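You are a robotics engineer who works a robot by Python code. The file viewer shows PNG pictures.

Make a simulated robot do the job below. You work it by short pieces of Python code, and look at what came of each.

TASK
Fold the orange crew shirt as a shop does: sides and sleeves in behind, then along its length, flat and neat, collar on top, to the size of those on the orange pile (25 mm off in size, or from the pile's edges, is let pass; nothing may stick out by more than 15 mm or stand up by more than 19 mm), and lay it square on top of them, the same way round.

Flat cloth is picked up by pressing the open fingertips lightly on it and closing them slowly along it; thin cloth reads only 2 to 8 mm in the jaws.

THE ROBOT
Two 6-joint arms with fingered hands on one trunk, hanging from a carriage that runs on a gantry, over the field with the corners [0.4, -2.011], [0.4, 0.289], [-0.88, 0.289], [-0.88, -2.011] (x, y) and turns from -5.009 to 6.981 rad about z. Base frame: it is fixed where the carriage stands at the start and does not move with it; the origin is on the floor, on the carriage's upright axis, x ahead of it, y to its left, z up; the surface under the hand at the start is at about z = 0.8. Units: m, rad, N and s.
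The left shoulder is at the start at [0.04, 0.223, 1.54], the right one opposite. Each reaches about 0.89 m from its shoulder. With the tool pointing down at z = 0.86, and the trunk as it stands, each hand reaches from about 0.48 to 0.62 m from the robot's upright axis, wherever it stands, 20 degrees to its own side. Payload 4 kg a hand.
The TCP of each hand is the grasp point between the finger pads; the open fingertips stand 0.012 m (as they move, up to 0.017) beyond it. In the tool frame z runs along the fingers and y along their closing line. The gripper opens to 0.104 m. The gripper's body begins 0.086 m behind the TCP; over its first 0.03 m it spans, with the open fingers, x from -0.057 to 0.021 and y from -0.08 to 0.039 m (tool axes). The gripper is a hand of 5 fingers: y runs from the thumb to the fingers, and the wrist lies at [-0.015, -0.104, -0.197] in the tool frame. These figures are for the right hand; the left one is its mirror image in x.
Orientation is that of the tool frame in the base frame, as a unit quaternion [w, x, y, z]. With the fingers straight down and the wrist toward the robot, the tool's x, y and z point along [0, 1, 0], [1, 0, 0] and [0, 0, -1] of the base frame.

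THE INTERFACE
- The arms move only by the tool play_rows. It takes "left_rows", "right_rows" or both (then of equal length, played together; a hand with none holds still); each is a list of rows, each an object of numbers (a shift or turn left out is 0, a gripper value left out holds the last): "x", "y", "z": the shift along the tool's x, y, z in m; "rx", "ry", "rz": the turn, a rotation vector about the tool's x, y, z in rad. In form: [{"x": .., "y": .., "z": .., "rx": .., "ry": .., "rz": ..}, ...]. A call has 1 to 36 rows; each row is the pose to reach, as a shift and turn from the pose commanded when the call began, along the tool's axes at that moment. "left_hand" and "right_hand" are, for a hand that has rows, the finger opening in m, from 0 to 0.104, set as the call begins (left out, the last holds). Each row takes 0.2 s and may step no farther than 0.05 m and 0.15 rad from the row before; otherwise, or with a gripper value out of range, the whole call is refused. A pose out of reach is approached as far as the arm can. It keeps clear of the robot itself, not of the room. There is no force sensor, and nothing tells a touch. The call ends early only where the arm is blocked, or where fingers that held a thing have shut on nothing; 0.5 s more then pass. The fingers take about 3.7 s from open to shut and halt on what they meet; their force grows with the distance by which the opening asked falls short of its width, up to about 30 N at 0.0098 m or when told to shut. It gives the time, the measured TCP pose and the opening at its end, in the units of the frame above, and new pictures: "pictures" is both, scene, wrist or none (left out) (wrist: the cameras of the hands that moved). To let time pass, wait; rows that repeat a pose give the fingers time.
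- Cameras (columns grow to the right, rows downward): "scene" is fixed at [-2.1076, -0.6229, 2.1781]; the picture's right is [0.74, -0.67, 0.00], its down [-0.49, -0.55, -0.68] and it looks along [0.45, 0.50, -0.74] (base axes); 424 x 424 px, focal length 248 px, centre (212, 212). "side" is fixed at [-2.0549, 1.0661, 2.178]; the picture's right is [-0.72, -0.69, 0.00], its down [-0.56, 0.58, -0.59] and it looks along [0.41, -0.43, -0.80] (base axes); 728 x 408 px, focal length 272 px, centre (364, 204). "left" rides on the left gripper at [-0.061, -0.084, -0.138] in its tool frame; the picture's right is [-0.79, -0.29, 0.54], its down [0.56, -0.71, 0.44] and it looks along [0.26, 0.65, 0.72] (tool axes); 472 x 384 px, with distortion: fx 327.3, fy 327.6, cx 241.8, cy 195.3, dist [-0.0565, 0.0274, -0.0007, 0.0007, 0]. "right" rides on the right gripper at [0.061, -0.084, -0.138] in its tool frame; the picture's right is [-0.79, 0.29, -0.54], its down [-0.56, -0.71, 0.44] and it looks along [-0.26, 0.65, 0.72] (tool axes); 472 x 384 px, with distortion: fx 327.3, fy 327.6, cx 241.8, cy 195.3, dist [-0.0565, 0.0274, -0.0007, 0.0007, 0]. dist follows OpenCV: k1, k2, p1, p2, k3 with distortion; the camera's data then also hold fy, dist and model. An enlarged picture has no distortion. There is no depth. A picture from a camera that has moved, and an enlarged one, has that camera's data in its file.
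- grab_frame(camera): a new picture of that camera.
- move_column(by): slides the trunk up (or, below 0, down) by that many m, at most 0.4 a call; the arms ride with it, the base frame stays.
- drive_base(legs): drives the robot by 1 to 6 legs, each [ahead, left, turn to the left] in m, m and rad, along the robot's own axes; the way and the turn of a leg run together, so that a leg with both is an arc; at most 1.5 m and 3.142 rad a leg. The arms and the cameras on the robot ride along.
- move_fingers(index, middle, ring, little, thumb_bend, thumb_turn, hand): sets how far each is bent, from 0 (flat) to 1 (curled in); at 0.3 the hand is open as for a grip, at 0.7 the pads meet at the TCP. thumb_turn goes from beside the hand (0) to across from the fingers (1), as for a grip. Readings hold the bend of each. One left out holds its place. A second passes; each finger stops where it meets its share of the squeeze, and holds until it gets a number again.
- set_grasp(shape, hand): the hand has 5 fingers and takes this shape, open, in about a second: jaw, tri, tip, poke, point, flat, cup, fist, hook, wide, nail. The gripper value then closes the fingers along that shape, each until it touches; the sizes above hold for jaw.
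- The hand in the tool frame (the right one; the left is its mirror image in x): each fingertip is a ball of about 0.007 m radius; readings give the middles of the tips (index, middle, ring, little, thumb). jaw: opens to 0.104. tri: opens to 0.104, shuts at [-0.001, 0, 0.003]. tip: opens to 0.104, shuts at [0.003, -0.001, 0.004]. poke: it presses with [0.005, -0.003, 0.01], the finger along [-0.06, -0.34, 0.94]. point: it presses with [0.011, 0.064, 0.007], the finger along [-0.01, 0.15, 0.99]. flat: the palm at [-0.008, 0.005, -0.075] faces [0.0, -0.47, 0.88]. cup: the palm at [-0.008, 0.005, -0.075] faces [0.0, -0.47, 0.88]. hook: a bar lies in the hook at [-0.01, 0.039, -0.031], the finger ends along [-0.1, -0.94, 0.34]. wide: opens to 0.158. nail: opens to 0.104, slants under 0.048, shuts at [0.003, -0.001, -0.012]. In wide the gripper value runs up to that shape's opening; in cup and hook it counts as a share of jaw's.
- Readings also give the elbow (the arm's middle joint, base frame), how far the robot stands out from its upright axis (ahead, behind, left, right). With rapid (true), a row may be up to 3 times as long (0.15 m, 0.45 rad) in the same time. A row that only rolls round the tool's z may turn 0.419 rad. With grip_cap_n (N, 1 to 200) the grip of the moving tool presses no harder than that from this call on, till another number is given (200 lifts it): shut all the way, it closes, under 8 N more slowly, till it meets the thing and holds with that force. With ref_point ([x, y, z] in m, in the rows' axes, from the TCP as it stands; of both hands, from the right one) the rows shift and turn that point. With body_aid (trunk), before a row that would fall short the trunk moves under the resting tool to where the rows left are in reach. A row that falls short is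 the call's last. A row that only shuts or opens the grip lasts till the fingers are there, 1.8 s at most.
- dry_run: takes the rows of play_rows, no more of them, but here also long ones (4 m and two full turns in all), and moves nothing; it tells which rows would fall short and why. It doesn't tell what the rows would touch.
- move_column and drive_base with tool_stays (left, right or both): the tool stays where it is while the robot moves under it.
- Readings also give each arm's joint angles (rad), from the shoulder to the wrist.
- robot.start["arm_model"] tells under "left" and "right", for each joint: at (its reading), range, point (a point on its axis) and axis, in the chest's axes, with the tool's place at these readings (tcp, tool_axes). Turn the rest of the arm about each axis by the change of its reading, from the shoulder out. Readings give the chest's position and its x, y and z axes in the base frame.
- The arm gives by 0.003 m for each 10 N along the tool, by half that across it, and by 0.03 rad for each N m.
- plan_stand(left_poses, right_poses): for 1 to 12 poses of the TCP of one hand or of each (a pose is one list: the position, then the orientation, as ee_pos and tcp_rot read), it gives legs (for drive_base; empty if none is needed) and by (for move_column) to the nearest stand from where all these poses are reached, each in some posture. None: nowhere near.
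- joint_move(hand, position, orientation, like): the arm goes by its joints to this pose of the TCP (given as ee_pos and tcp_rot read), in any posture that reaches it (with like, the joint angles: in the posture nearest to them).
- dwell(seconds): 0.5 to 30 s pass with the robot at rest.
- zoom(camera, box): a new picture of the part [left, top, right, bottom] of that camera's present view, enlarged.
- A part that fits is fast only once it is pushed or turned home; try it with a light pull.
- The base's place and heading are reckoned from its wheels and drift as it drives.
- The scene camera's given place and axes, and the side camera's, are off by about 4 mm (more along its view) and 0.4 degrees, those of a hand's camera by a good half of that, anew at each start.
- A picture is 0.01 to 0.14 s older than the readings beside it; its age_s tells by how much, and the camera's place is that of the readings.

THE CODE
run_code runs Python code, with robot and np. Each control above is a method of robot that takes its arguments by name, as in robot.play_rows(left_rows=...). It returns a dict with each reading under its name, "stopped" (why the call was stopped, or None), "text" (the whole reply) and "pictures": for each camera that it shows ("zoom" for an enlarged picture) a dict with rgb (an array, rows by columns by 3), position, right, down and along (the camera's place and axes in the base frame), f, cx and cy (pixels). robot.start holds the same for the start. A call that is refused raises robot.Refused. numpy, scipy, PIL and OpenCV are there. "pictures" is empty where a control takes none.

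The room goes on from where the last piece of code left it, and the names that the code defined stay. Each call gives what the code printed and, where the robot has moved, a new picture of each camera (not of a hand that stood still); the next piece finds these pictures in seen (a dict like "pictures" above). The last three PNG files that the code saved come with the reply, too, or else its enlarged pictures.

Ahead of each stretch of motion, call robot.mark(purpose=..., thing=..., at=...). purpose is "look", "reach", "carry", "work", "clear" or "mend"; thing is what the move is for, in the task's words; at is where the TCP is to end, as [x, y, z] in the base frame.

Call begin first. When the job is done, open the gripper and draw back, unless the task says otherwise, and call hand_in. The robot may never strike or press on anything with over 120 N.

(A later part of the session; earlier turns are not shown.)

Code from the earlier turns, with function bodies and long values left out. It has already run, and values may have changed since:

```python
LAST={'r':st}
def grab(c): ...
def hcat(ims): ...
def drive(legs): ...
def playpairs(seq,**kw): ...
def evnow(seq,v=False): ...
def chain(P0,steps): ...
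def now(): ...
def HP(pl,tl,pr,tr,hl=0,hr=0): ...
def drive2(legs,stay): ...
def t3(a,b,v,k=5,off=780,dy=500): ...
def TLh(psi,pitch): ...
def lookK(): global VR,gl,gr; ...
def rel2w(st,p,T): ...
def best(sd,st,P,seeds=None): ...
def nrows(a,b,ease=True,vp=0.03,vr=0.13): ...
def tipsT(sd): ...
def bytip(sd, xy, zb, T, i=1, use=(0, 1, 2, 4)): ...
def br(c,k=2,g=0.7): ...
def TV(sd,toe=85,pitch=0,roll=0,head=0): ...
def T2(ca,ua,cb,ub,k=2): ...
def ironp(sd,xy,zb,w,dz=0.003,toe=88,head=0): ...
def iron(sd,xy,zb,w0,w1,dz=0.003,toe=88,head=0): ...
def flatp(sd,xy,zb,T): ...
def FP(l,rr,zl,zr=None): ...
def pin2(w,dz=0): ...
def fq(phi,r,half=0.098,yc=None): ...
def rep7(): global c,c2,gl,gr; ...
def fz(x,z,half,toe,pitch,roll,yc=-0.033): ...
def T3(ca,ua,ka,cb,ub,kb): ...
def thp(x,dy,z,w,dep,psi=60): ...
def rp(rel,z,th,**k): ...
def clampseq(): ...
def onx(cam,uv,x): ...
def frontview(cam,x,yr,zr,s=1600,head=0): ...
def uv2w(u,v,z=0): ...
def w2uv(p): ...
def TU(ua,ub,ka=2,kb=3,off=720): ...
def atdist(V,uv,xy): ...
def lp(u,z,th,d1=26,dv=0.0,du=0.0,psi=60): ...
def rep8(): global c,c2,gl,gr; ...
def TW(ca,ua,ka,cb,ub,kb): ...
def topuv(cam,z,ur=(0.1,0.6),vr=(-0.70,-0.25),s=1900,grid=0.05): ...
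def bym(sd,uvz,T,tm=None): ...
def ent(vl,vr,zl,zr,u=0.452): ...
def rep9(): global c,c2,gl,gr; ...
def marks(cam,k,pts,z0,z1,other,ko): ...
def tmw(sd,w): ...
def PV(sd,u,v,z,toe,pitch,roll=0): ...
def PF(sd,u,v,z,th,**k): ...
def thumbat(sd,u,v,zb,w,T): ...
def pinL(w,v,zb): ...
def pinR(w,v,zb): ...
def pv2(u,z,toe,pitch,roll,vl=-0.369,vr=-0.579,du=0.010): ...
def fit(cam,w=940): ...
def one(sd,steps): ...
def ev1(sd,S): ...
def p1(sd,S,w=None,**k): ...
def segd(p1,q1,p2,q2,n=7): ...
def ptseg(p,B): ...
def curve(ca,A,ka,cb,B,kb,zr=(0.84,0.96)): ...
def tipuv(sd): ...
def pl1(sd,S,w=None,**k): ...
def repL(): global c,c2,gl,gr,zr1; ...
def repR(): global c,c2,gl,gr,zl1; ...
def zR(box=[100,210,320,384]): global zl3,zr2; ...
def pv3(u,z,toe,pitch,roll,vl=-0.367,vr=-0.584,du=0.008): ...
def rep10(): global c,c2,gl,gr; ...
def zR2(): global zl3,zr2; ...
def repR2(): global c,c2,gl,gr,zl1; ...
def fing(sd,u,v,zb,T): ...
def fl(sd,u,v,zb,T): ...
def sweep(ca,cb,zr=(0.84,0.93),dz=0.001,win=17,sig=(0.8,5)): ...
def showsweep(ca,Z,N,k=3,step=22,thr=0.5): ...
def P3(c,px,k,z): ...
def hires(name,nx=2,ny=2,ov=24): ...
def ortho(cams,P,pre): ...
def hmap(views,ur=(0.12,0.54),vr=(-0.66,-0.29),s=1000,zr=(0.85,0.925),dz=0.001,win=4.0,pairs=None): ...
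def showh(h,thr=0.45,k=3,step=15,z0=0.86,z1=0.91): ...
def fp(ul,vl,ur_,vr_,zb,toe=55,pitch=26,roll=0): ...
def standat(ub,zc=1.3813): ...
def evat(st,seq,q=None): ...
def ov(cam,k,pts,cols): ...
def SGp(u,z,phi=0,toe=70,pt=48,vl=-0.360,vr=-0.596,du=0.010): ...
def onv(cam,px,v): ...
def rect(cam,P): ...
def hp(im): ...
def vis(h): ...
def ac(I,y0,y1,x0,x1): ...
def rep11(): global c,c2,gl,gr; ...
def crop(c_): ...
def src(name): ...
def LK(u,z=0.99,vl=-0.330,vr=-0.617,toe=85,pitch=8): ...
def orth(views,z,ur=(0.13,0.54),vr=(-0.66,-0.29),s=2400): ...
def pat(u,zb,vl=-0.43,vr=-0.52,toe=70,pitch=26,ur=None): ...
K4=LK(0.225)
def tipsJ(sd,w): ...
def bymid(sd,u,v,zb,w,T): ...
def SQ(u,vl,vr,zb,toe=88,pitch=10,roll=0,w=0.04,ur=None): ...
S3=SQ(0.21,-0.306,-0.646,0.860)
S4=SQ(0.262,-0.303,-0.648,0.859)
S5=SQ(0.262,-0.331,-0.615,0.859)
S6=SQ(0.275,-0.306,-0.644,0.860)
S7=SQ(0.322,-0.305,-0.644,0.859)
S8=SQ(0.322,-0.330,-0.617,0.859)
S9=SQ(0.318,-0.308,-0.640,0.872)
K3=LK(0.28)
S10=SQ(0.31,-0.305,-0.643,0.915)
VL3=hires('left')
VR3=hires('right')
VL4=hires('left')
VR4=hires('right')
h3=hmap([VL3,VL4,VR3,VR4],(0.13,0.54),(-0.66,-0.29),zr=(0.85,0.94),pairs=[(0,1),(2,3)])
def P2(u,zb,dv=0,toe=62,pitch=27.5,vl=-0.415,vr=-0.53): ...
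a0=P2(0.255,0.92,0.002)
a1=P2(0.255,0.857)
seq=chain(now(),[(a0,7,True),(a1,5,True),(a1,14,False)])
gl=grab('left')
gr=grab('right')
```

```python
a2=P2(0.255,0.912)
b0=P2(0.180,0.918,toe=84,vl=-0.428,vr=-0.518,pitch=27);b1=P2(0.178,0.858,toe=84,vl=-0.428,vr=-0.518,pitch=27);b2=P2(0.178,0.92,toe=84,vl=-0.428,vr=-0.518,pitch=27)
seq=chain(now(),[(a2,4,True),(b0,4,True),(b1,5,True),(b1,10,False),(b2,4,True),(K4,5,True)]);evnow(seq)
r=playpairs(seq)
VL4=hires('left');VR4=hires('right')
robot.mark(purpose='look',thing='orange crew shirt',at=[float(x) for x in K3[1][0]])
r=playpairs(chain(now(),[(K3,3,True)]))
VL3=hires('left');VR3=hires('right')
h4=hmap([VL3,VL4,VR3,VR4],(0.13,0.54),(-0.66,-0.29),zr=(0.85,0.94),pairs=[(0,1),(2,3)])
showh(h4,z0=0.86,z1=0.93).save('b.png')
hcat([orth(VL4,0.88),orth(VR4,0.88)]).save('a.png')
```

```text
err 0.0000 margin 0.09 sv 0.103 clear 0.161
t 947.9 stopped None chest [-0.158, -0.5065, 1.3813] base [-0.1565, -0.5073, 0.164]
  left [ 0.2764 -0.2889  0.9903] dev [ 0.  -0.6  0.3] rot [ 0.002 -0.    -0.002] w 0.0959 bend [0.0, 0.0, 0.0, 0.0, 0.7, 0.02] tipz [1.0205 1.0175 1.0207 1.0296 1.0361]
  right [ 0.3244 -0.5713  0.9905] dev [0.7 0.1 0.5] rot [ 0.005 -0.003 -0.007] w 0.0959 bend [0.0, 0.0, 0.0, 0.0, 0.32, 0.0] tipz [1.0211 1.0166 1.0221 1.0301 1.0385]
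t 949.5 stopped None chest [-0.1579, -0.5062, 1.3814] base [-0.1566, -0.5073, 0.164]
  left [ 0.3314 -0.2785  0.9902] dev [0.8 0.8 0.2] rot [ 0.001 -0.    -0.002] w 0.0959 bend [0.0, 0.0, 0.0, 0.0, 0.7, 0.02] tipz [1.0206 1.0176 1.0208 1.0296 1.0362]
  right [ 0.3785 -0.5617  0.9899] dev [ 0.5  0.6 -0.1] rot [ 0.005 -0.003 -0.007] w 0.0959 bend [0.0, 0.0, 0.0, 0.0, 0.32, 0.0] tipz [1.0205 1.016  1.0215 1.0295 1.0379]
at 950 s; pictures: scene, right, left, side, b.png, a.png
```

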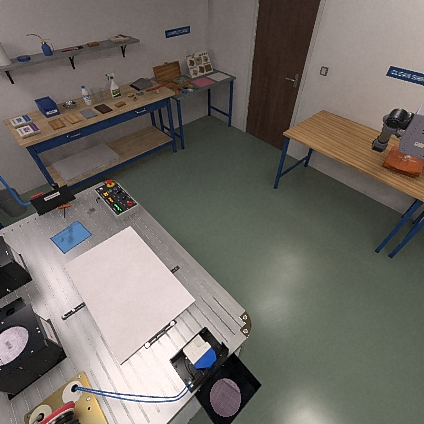

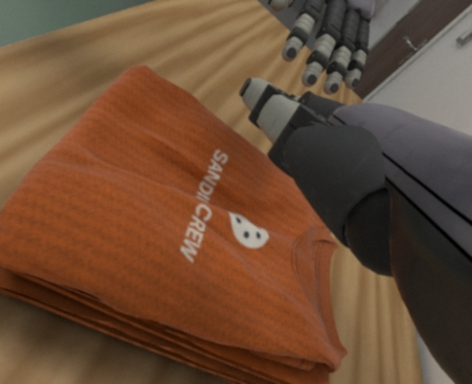

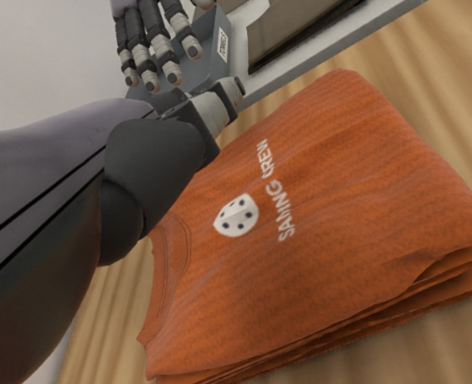

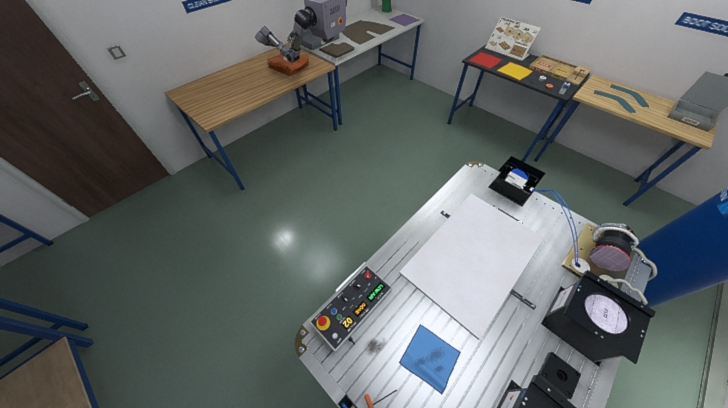

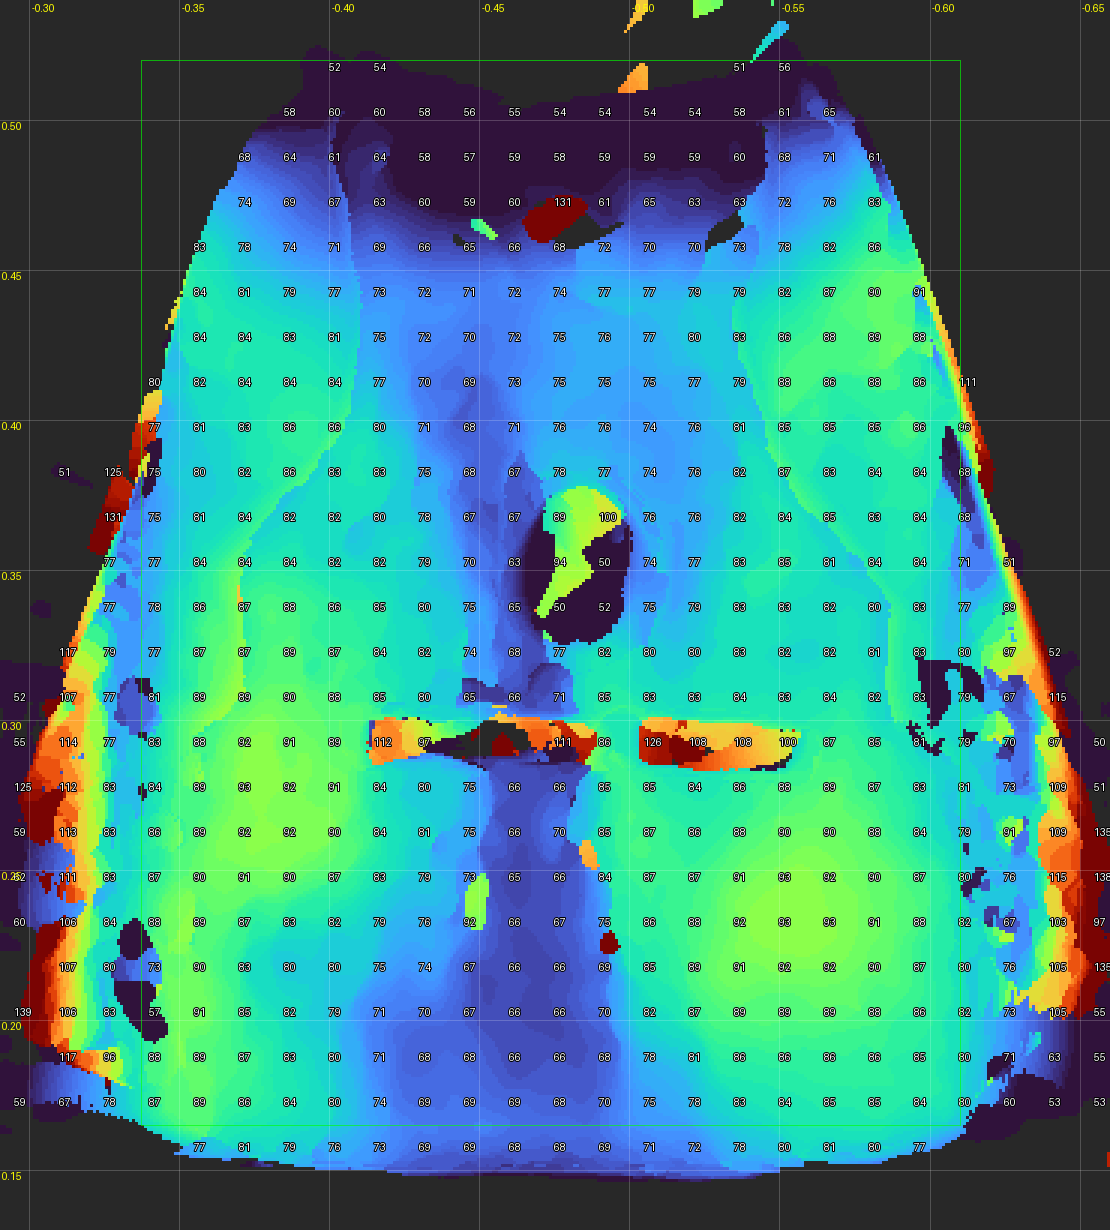

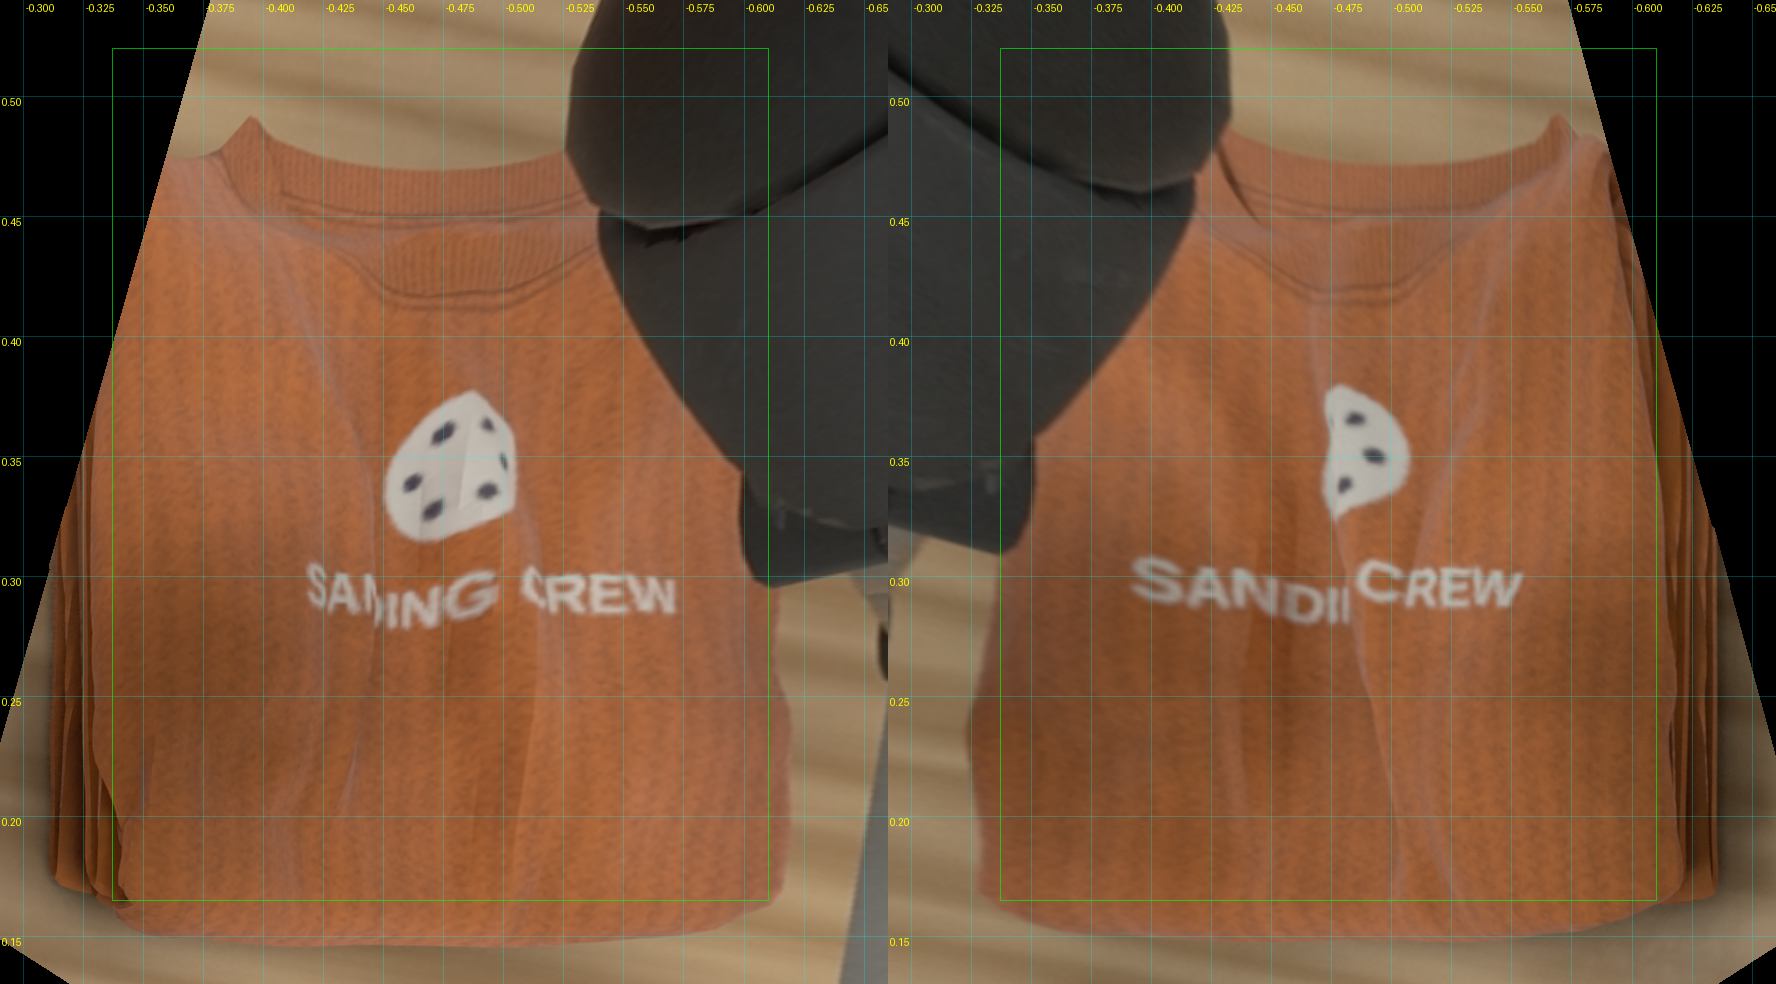

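```python
def P3(ul,ur,zb,dl=0,dr=0,toe=62,pitch=27,vl=-0.405,vr=-0.540):return fp(ul,vl-dl,ur,vr+dr,zb,toe,pitch)
c0=P3(0.315,0.245,0.915,-0.002,-0.002);c1=P3(0.315,0.245,0.868,0.001,0.001);c2=P3(0.315,0.245,0.865,0.010,0.010);c3=P3(0.315,0.245,0.858,0.010,0.010)
seq=chain(now(),[(c0,7,True),(c1,4,True),(c2,3,True),(c3,2,False),(c3,6,False)]);evnow(seq)
robot.mark(purpose='work',thing='orange crew shirt',at=[float(x) for x in c3[1][0]])
r=playpairs(seq)
print(tipuv('left'),tipuv('right'))
gl=grab('left');gr=grab('right')
hcat([br(gl,2),br(gr,2)]).save('a.png');rep11()
```

```text
err 0.0000 margin 0.20 sv 0.090 clear 0.177
t 954.4 stopped None chest [-0.1573, -0.5062, 1.3814] base [-0.1566, -0.5073, 0.164]
  left [ 0.3212 -0.2947  0.8087] dev [2.4 0.2 5.5] rot [-0.018 -0.004  0.001] w 0.0959 bend [0.0, 0.0, 0.0, 0.0, 0.7, 0.01] tipz [0.8695 0.8687 0.8684 0.8684 0.8698]
  right [ 0.2962 -0.5588  0.8092] dev [3.9 2.2 6. ] rot [ 0.026 -0.013 -0.002] w 0.0959 bend [0.0, 0.0, 0.01, 0.0, 0.7, 0.0] tipz [0.8693 0.8712 0.8715 0.87   0.8707]
[[ 0.2894 -0.4147  0.8765]
 [ 0.3177 -0.4137  0.8757]
 [ 0.3345 -0.3922  0.8754]
 [ 0.3436 -0.3588  0.8754]
 [ 0.2455 -0.3863  0.8768]] [[ 0.2212 -0.5294  0.8763]
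 [ 0.2486 -0.531   0.8782]
 [ 0.2647 -0.552   0.8785]
 [ 0.2742 -0.5848  0.877 ]
 [ 0.1764 -0.5573  0.8777]]
at 954 s; pictures: scene, right, left, side, a.png, b.png
```

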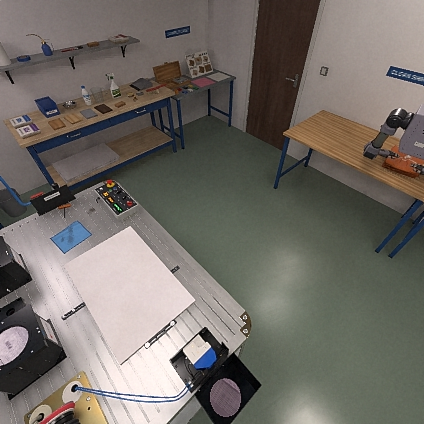

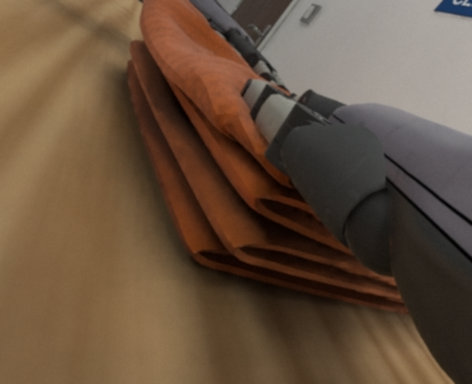

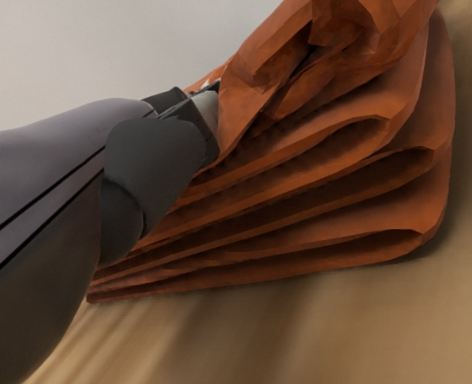

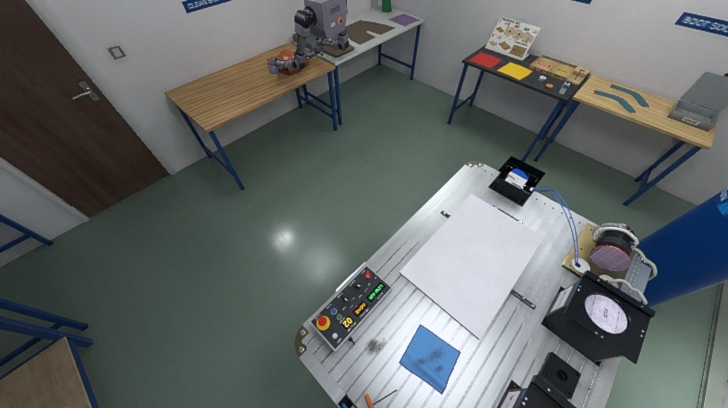

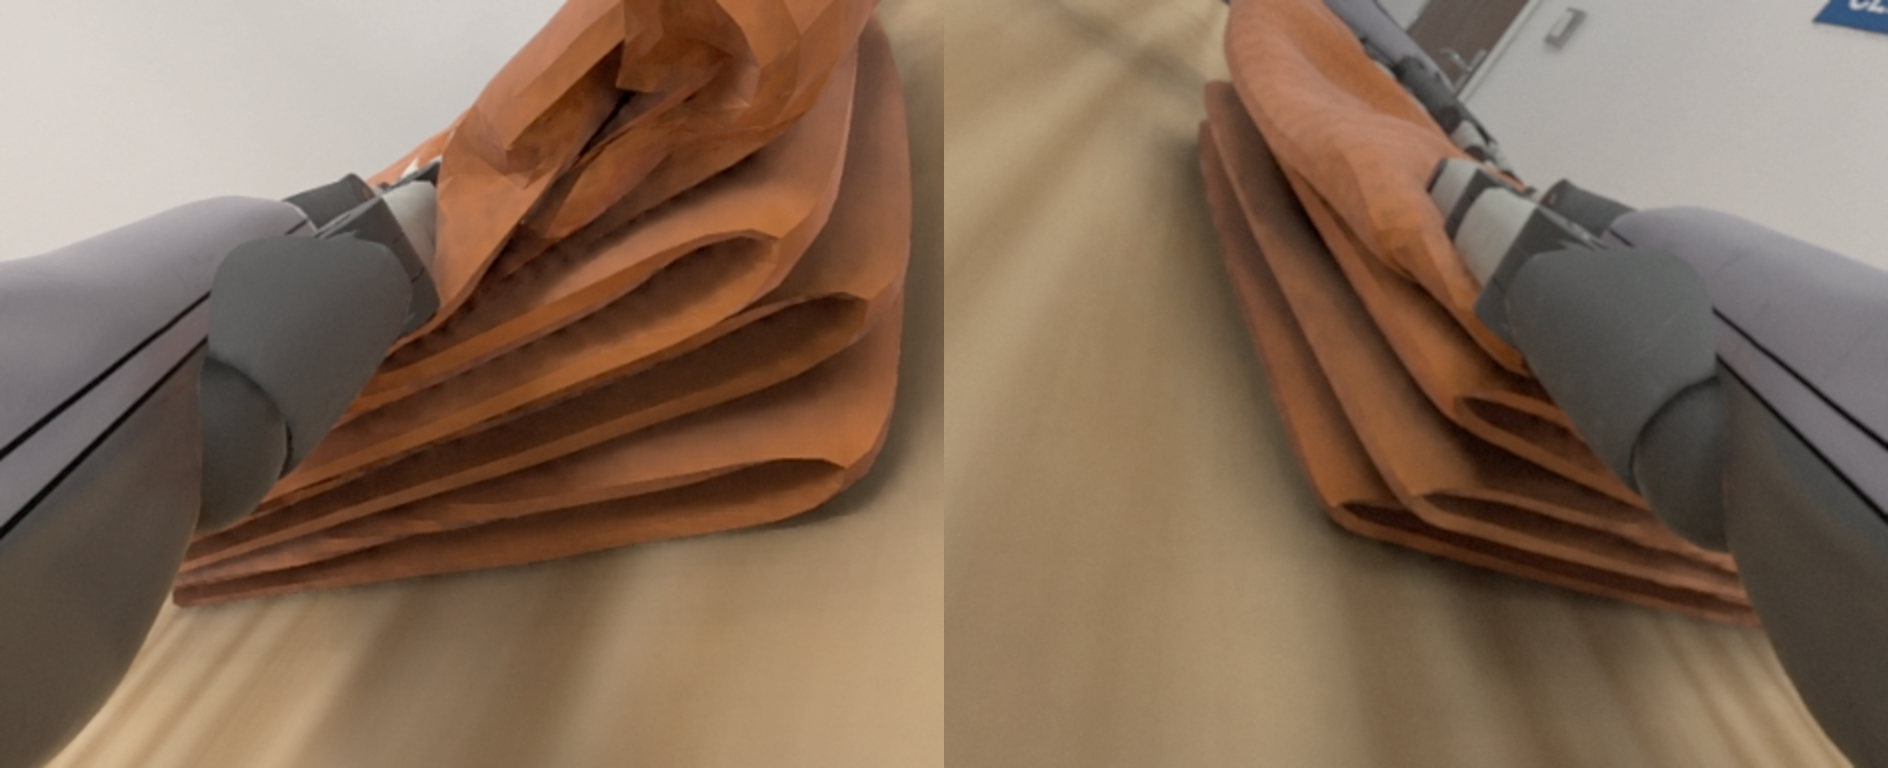

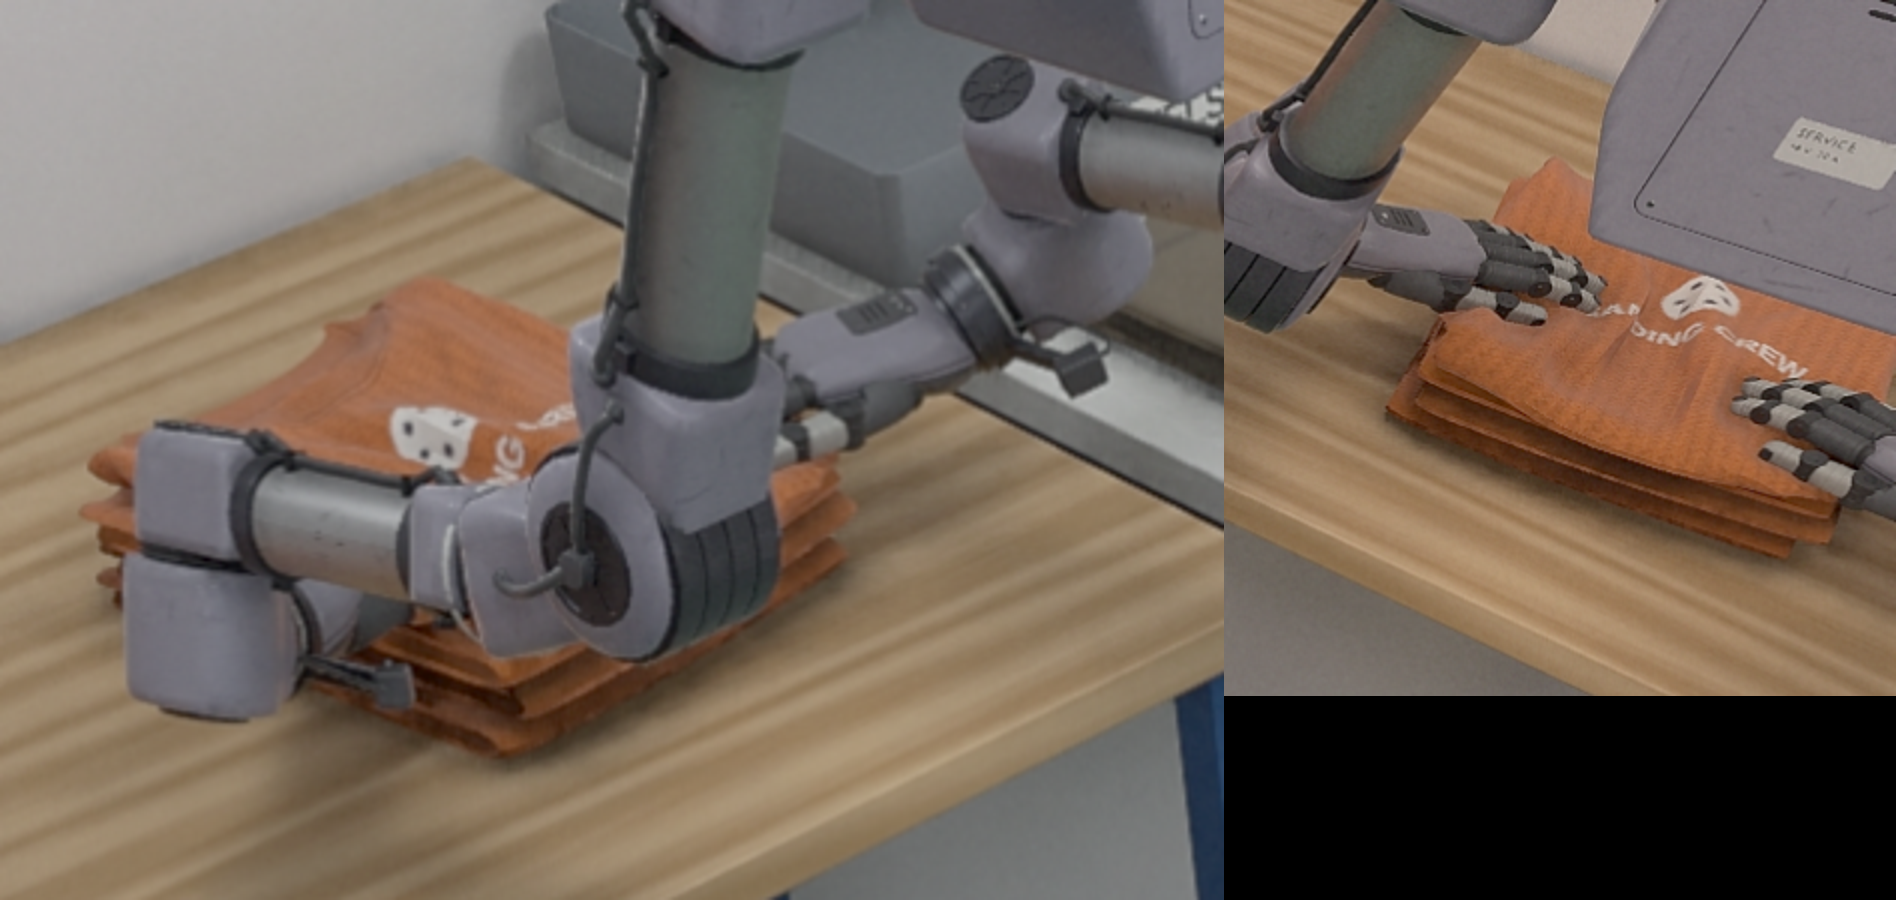

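```python
c4=P3(0.315,0.245,0.912,0.010,0.010)
d0=P3(0.255,0.31,0.915,0.0,0.0);d1=P3(0.255,0.31,0.868,0.003,0.003);d2=P3(0.255,0.31,0.858,0.006,0.005);d3=P3(0.255,0.31,0.92,0.006,0.005)
seq=chain(now(),[(c4,4,True),(d0,3,True),(d1,4,True),(d2,3,False),(d2,6,False),(d3,4,True),(K3,6,True)]);evnow(seq)
r=playpairs(seq)
VL3=hires('left');VR3=hires('right')
robot.mark(purpose='look',thing='orange crew shirt',at=[float(x) for x in K4[1][0]])
r=playpairs(chain(now(),[(K4,3,True)]))
VL4=hires('left');VR4=hires('right')
h5=hmap([VL3,VL4,VR3,VR4],(0.13,0.54),(-0.66,-0.29),zr=(0.85,0.94),pairs=[(0,1),(2,3)])
showh(h5,z0=0.86,z1=0.93).save('b.png')
hcat([orth(VL4,0.88),orth(VR4,0.88)]).save('a.png')
```

```text
err 0.0000 margin 0.14 sv 0.091 clear 0.175
t 960.9 stopped None chest [-0.158, -0.5063, 1.3813] base [-0.1566, -0.5073, 0.164]
  left [ 0.3314 -0.2787  0.9909] dev [0.8 0.6 0.9] rot [-0.     0.004  0.002] w 0.0 bend [0.01, 0.0, 0.0, 0.0, 0.7, 0.0] tipz [1.0174 1.0186 1.0213 1.0301 1.0393]
  right [ 0.3781 -0.5615  0.9903] dev [0.1 0.8 0.3] rot [0.003 0.001 0.002] w 0.0 bend [0.0, 0.0, 0.0, 0.01, 0.32, 0.0] tipz [1.0199 1.0182 1.022  1.0304 1.0383]
t 962.5 stopped None chest [-0.158, -0.5063, 1.3813] base [-0.1565, -0.5073, 0.164]
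  left [ 0.2769 -0.288   0.9898] dev [ 0.5  0.3 -0.2] rot [-0.002 -0.     0.004] w 0.0 bend [0.01, 0.0, 0.0, 0.0, 0.7, 0.0] tipz [1.0165 1.0177 1.0206 1.0293 1.0382]
  right [ 0.3244 -0.5705  0.99  ] dev [0.7 0.9 0. ] rot [ 0.003 -0.003 -0.001] w 0.0 bend [0.0, 0.0, 0.0, 0.01, 0.32, 0.0] tipz [1.0195 1.0179 1.0218 1.0303 1.0378]
at 963 s; pictures: scene, right, left, side, b.png, a.png
```

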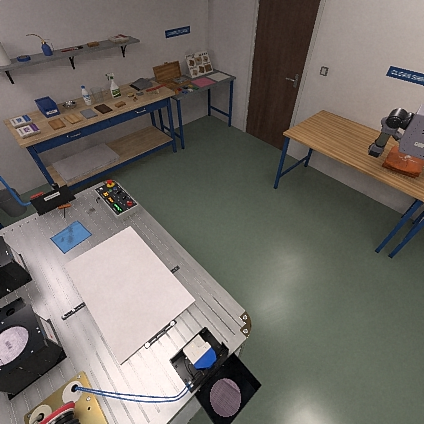

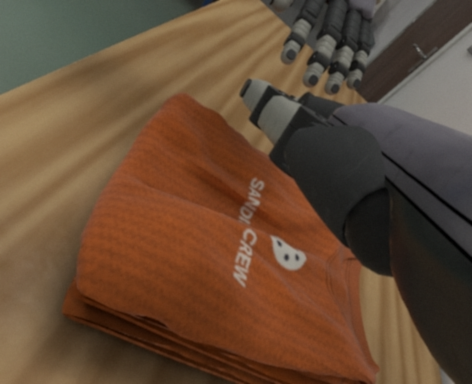

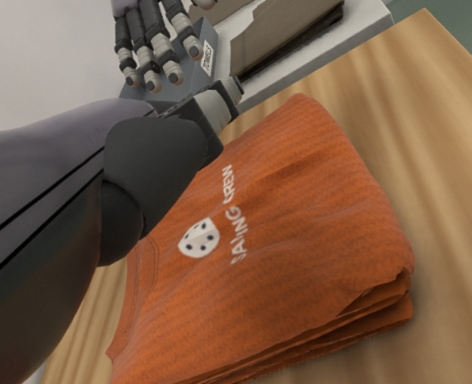

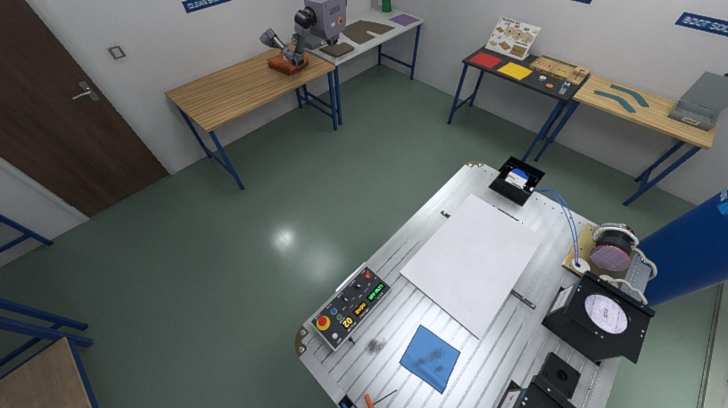

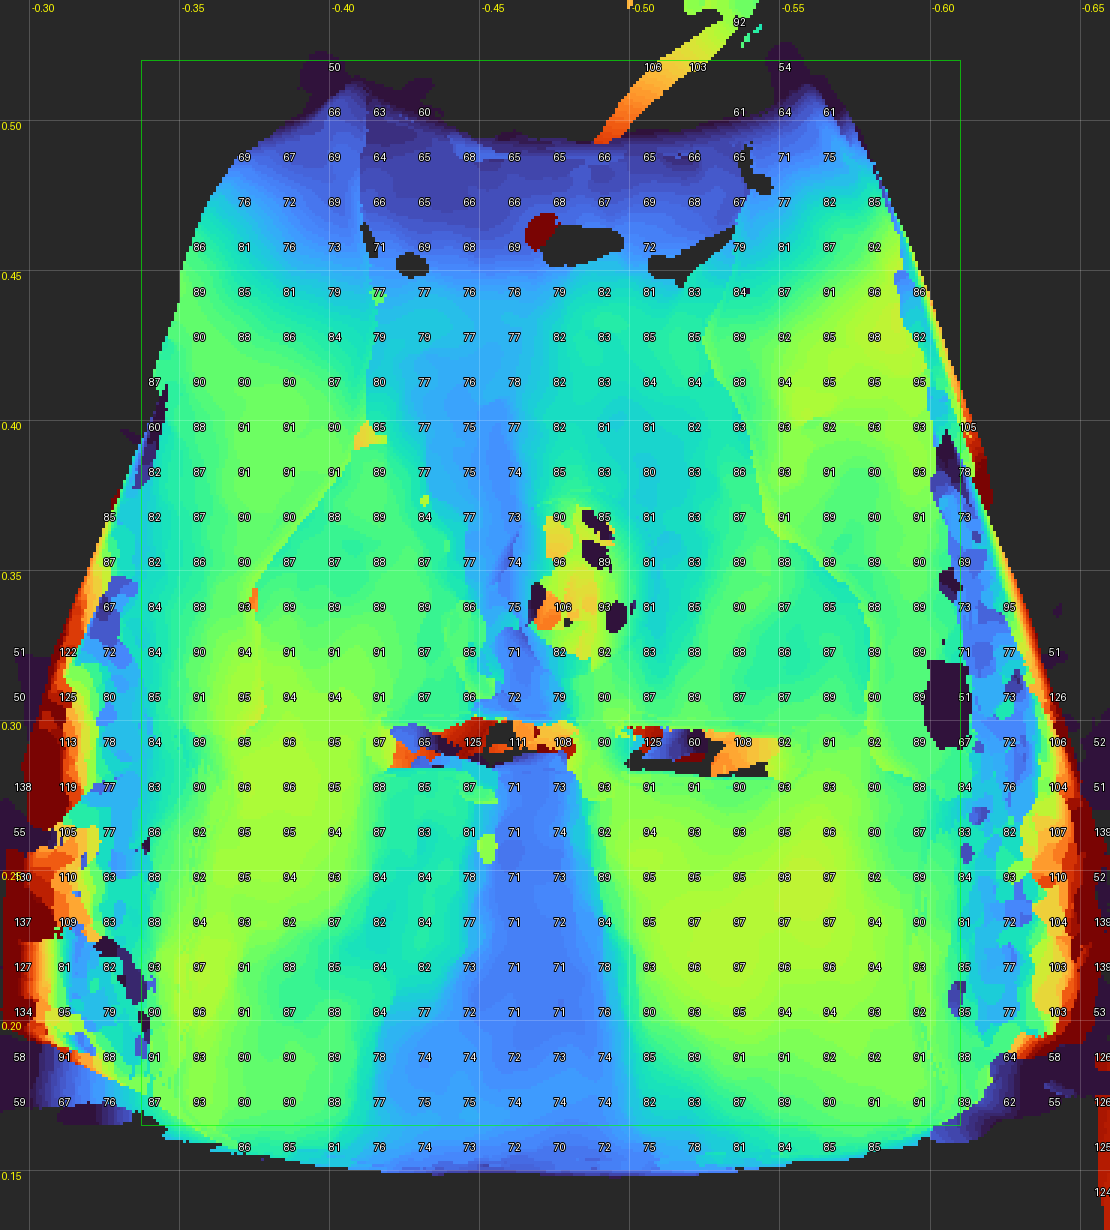

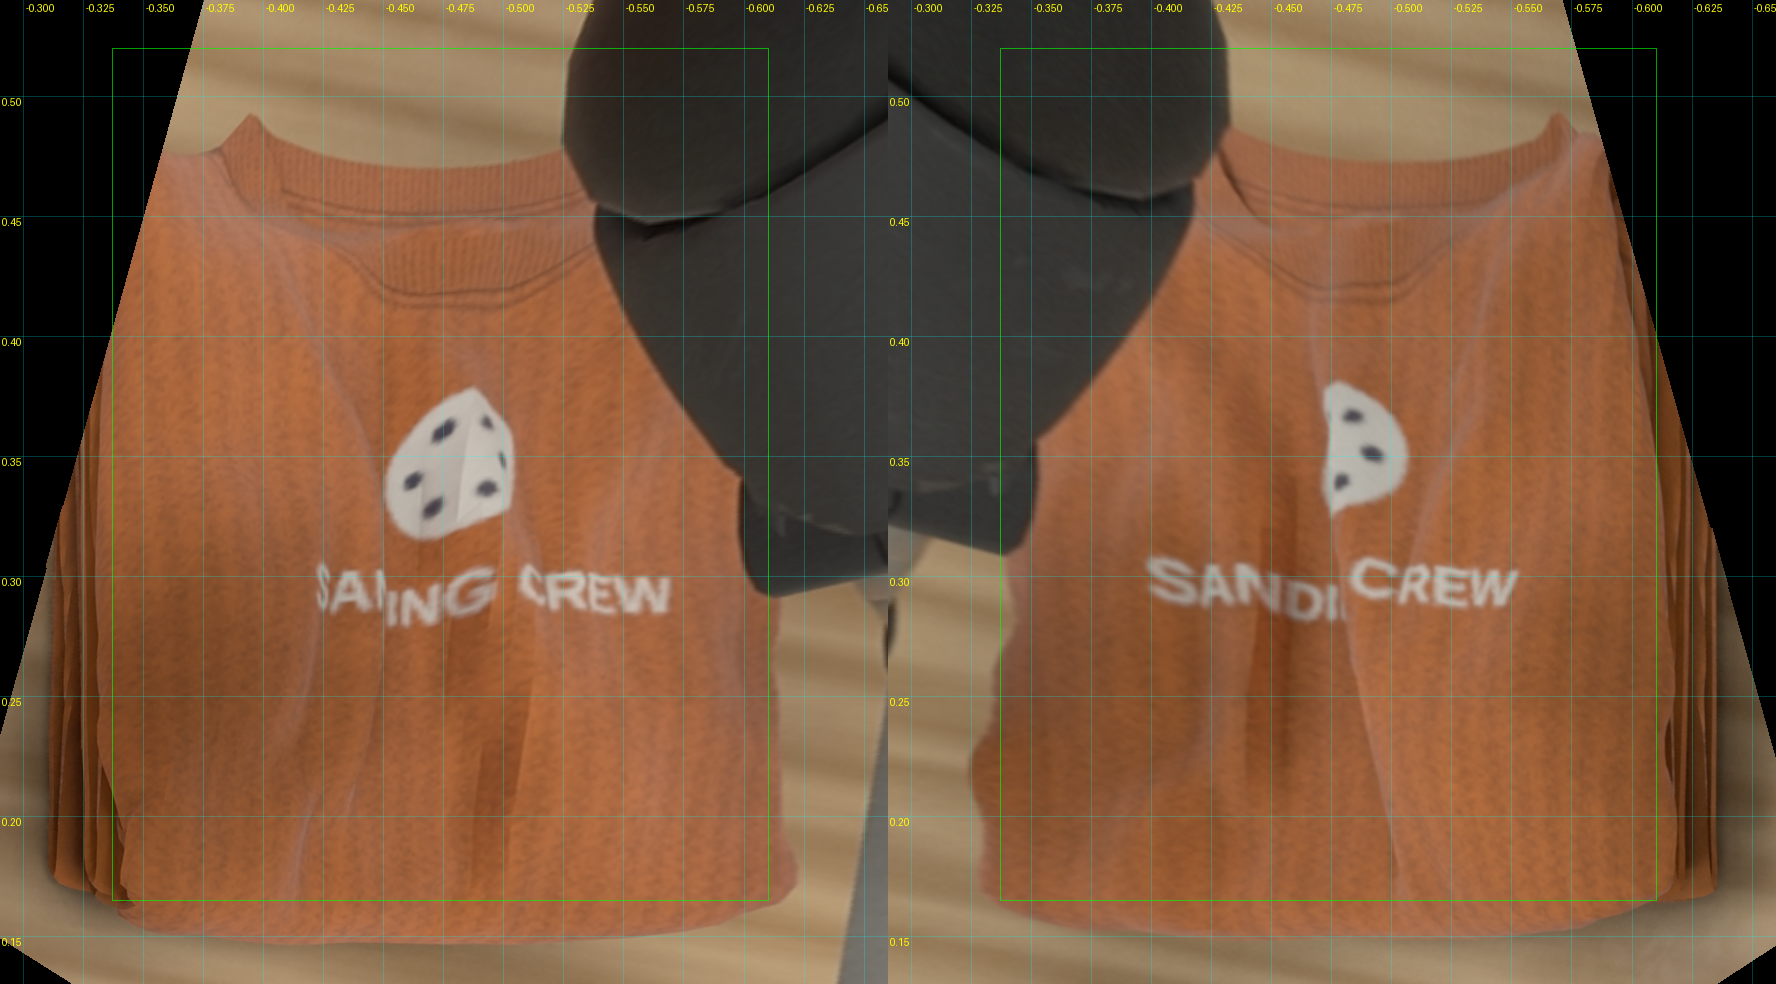

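```python
hw=hmap([VL3,VL4,VR3,VR4],(0.13,0.54),(-0.66,-0.29),zr=(0.85,0.92),dz=0.0005,win=7.0,pairs=[(0,2),(1,3)])
showh(hw,thr=0.3,z0=0.86,z1=0.93).save('b.png')
m=(hw['N']>0.45)&(h5['N']>0.6);d=(h5['Z']-hw['Z'])[m];print(m.sum(),np.percentile(d,[10,25,50,75,90]))
```

```text
6848 [-0.0285 -0.008   0.0083  0.015   0.02  ]
at 963 s; pictures: b.png
```

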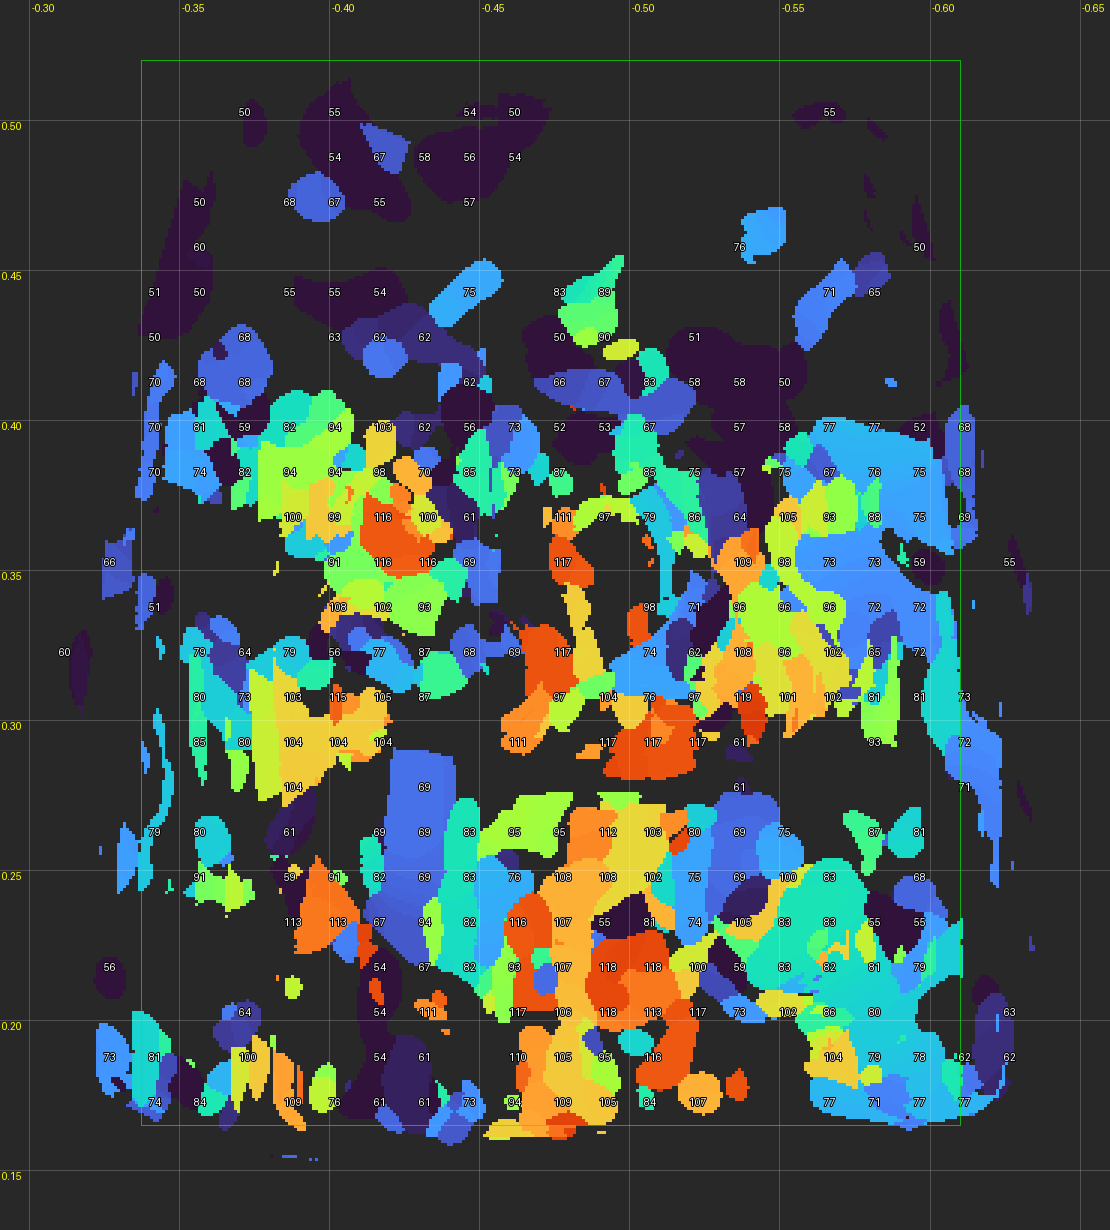

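```python
e0=P3(0.425,0.43,0.915,toe=62,vl=-0.415,vr=-0.528);e1=P3(0.425,0.43,0.858,toe=62,vl=-0.415,vr=-0.528);e2=P3(0.425,0.43,0.912,toe=62,vl=-0.415,vr=-0.528)
robot.mark(purpose='work',thing='orange crew shirt',at=[float(x) for x in e1[1][0]])
r=drive([[0.16,0,0]])
f0=P3(0.485,0.487,0.91,toe=62,vl=-0.405,vr=-0.535);f1=P3(0.485,0.487,0.858,toe=62,vl=-0.405,vr=-0.535);f2=P3(0.485,0.487,0.915,toe=62,vl=-0.405,vr=-0.535)
seq=chain(now(),[(f0,7,True),(f1,5,True),(f1,6,False),(f2,4,True),(e0,3,True),(e1,5,True)]);evnow(seq)
r=playpairs(seq)
r=robot.dwell(seconds=6);LAST['r']=r
gl=grab('left');gr=grab('right')
hcat([br(gl,2),br(gr,2)]).save('c.png')
K1=LK(0.44);K2=LK(0.385)
seq=chain(now(),[(e2,4,True),(K1,6,True)]);evnow(seq)
r=playpairs(seq)
VL1=hires('left');VR1=hires('right')
robot.mark(purpose='look',thing='orange crew shirt',at=[float(x) for x in K2[1][0]])
r=playpairs(chain(now(),[(K2,3,True)]))
VL2=hires('left');VR2=hires('right')
h6=hmap([VL1,VL2,VR1,VR2],(0.13,0.54),(-0.66,-0.29),zr=(0.85,0.94),pairs=[(0,1),(2,3)])
showh(h6,z0=0.86,z1=0.93).save('b.png')
hcat([orth(VL2,0.88),orth(VR2,0.88)]).save('a.png')
```

```text
t 964.3 stopped None chest [-0.0001, -0.4801, 1.3813] base [-0.0024, -0.4845, 0.169]
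  left [ 0.4342 -0.2612  0.9897] dev [ 0.3  0.1 -0.3] rot [-0.002 -0.     0.002] w 0.0 bend [0.0, 0.0, 0.0, 0.0, 0.7, 0.0] tipz [1.0183 1.0176 1.0205 1.0292 1.0381]
  right [ 0.4823 -0.5434  0.9898] dev [ 0.5  0.9 -0.2] rot [ 0.003 -0.003 -0.001] w 0.0 bend [0.0, 0.0, 0.0, 0.01, 0.32, 0.0] tipz [1.0193 1.0177 1.0216 1.0301 1.0376]
err 0.0000 margin 0.17 sv 0.085 clear 0.166
t 970.8 stopped None chest [0.0008, -0.4799, 1.3817] base [-0.0021, -0.4844, 0.169]
  left [ 0.4297 -0.2774  0.8058] dev [ 2.4 -0.7  2.6] rot [-0.011 -0.004 -0.001] w 0.0 bend [0.0, 0.0, 0.0, 0.0, 0.7, 0.0] tipz [0.8654 0.8659 0.8652 0.8654 0.8666]
  right [ 0.4773 -0.5263  0.8084] dev [2.8 2.2 5.2] rot [ 0.013 -0.006  0.002] w 0.0 bend [0.0, 0.0, 0.0, 0.0, 0.7, 0.0] tipz [0.8687 0.8686 0.8695 0.8695 0.8696]
err 0.0000 margin 0.14 sv 0.103 clear 0.166
t 979.7 stopped None chest [0.0001, -0.4799, 1.3813] base [-0.002, -0.4844, 0.169]
  left [ 0.4885 -0.2525  0.9898] dev [ 0.1  0.4 -0.2] rot [-0.004  0.003  0.004] w 0.0959 bend [0.01, 0.0, 0.0, 0.0, 0.7, 0.0] tipz [1.0217 1.0179 1.0206 1.0292 1.0374]
  right [ 0.5364 -0.5345  0.9905] dev [0.6 1.4 0.5] rot [-0.001 -0.002  0.004] w 0.0959 bend [0.0, 0.0, 0.01, 0.0, 0.32, 0.0] tipz [1.0205 1.018  1.0203 1.029  1.0377]
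t 980.9 stopped None chest [0.0005, -0.48, 1.3814] base [-0.002, -0.4844, 0.169]
  left [ 0.4352 -0.262   0.9902] dev [ 1.  -0.1  0.2] rot [-0.004  0.002  0.006] w 0.0959 bend [0.01, 0.0, 0.0, 0.0, 0.7, 0.0] tipz [1.0221 1.0183 1.0211 1.0297 1.0377]
  right [ 0.4824 -0.5439  0.9904] dev [0.8 1.1 0.4] rot [ 0.001 -0.004  0.001] w 0.0959 bend [0.0, 0.0, 0.01, 0.0, 0.32, 0.0] tipz [1.0205 1.0181 1.0205 1.0292 1.0379]
at 981 s; pictures: scene, right, left, side, c.png, b.png, a.png
```

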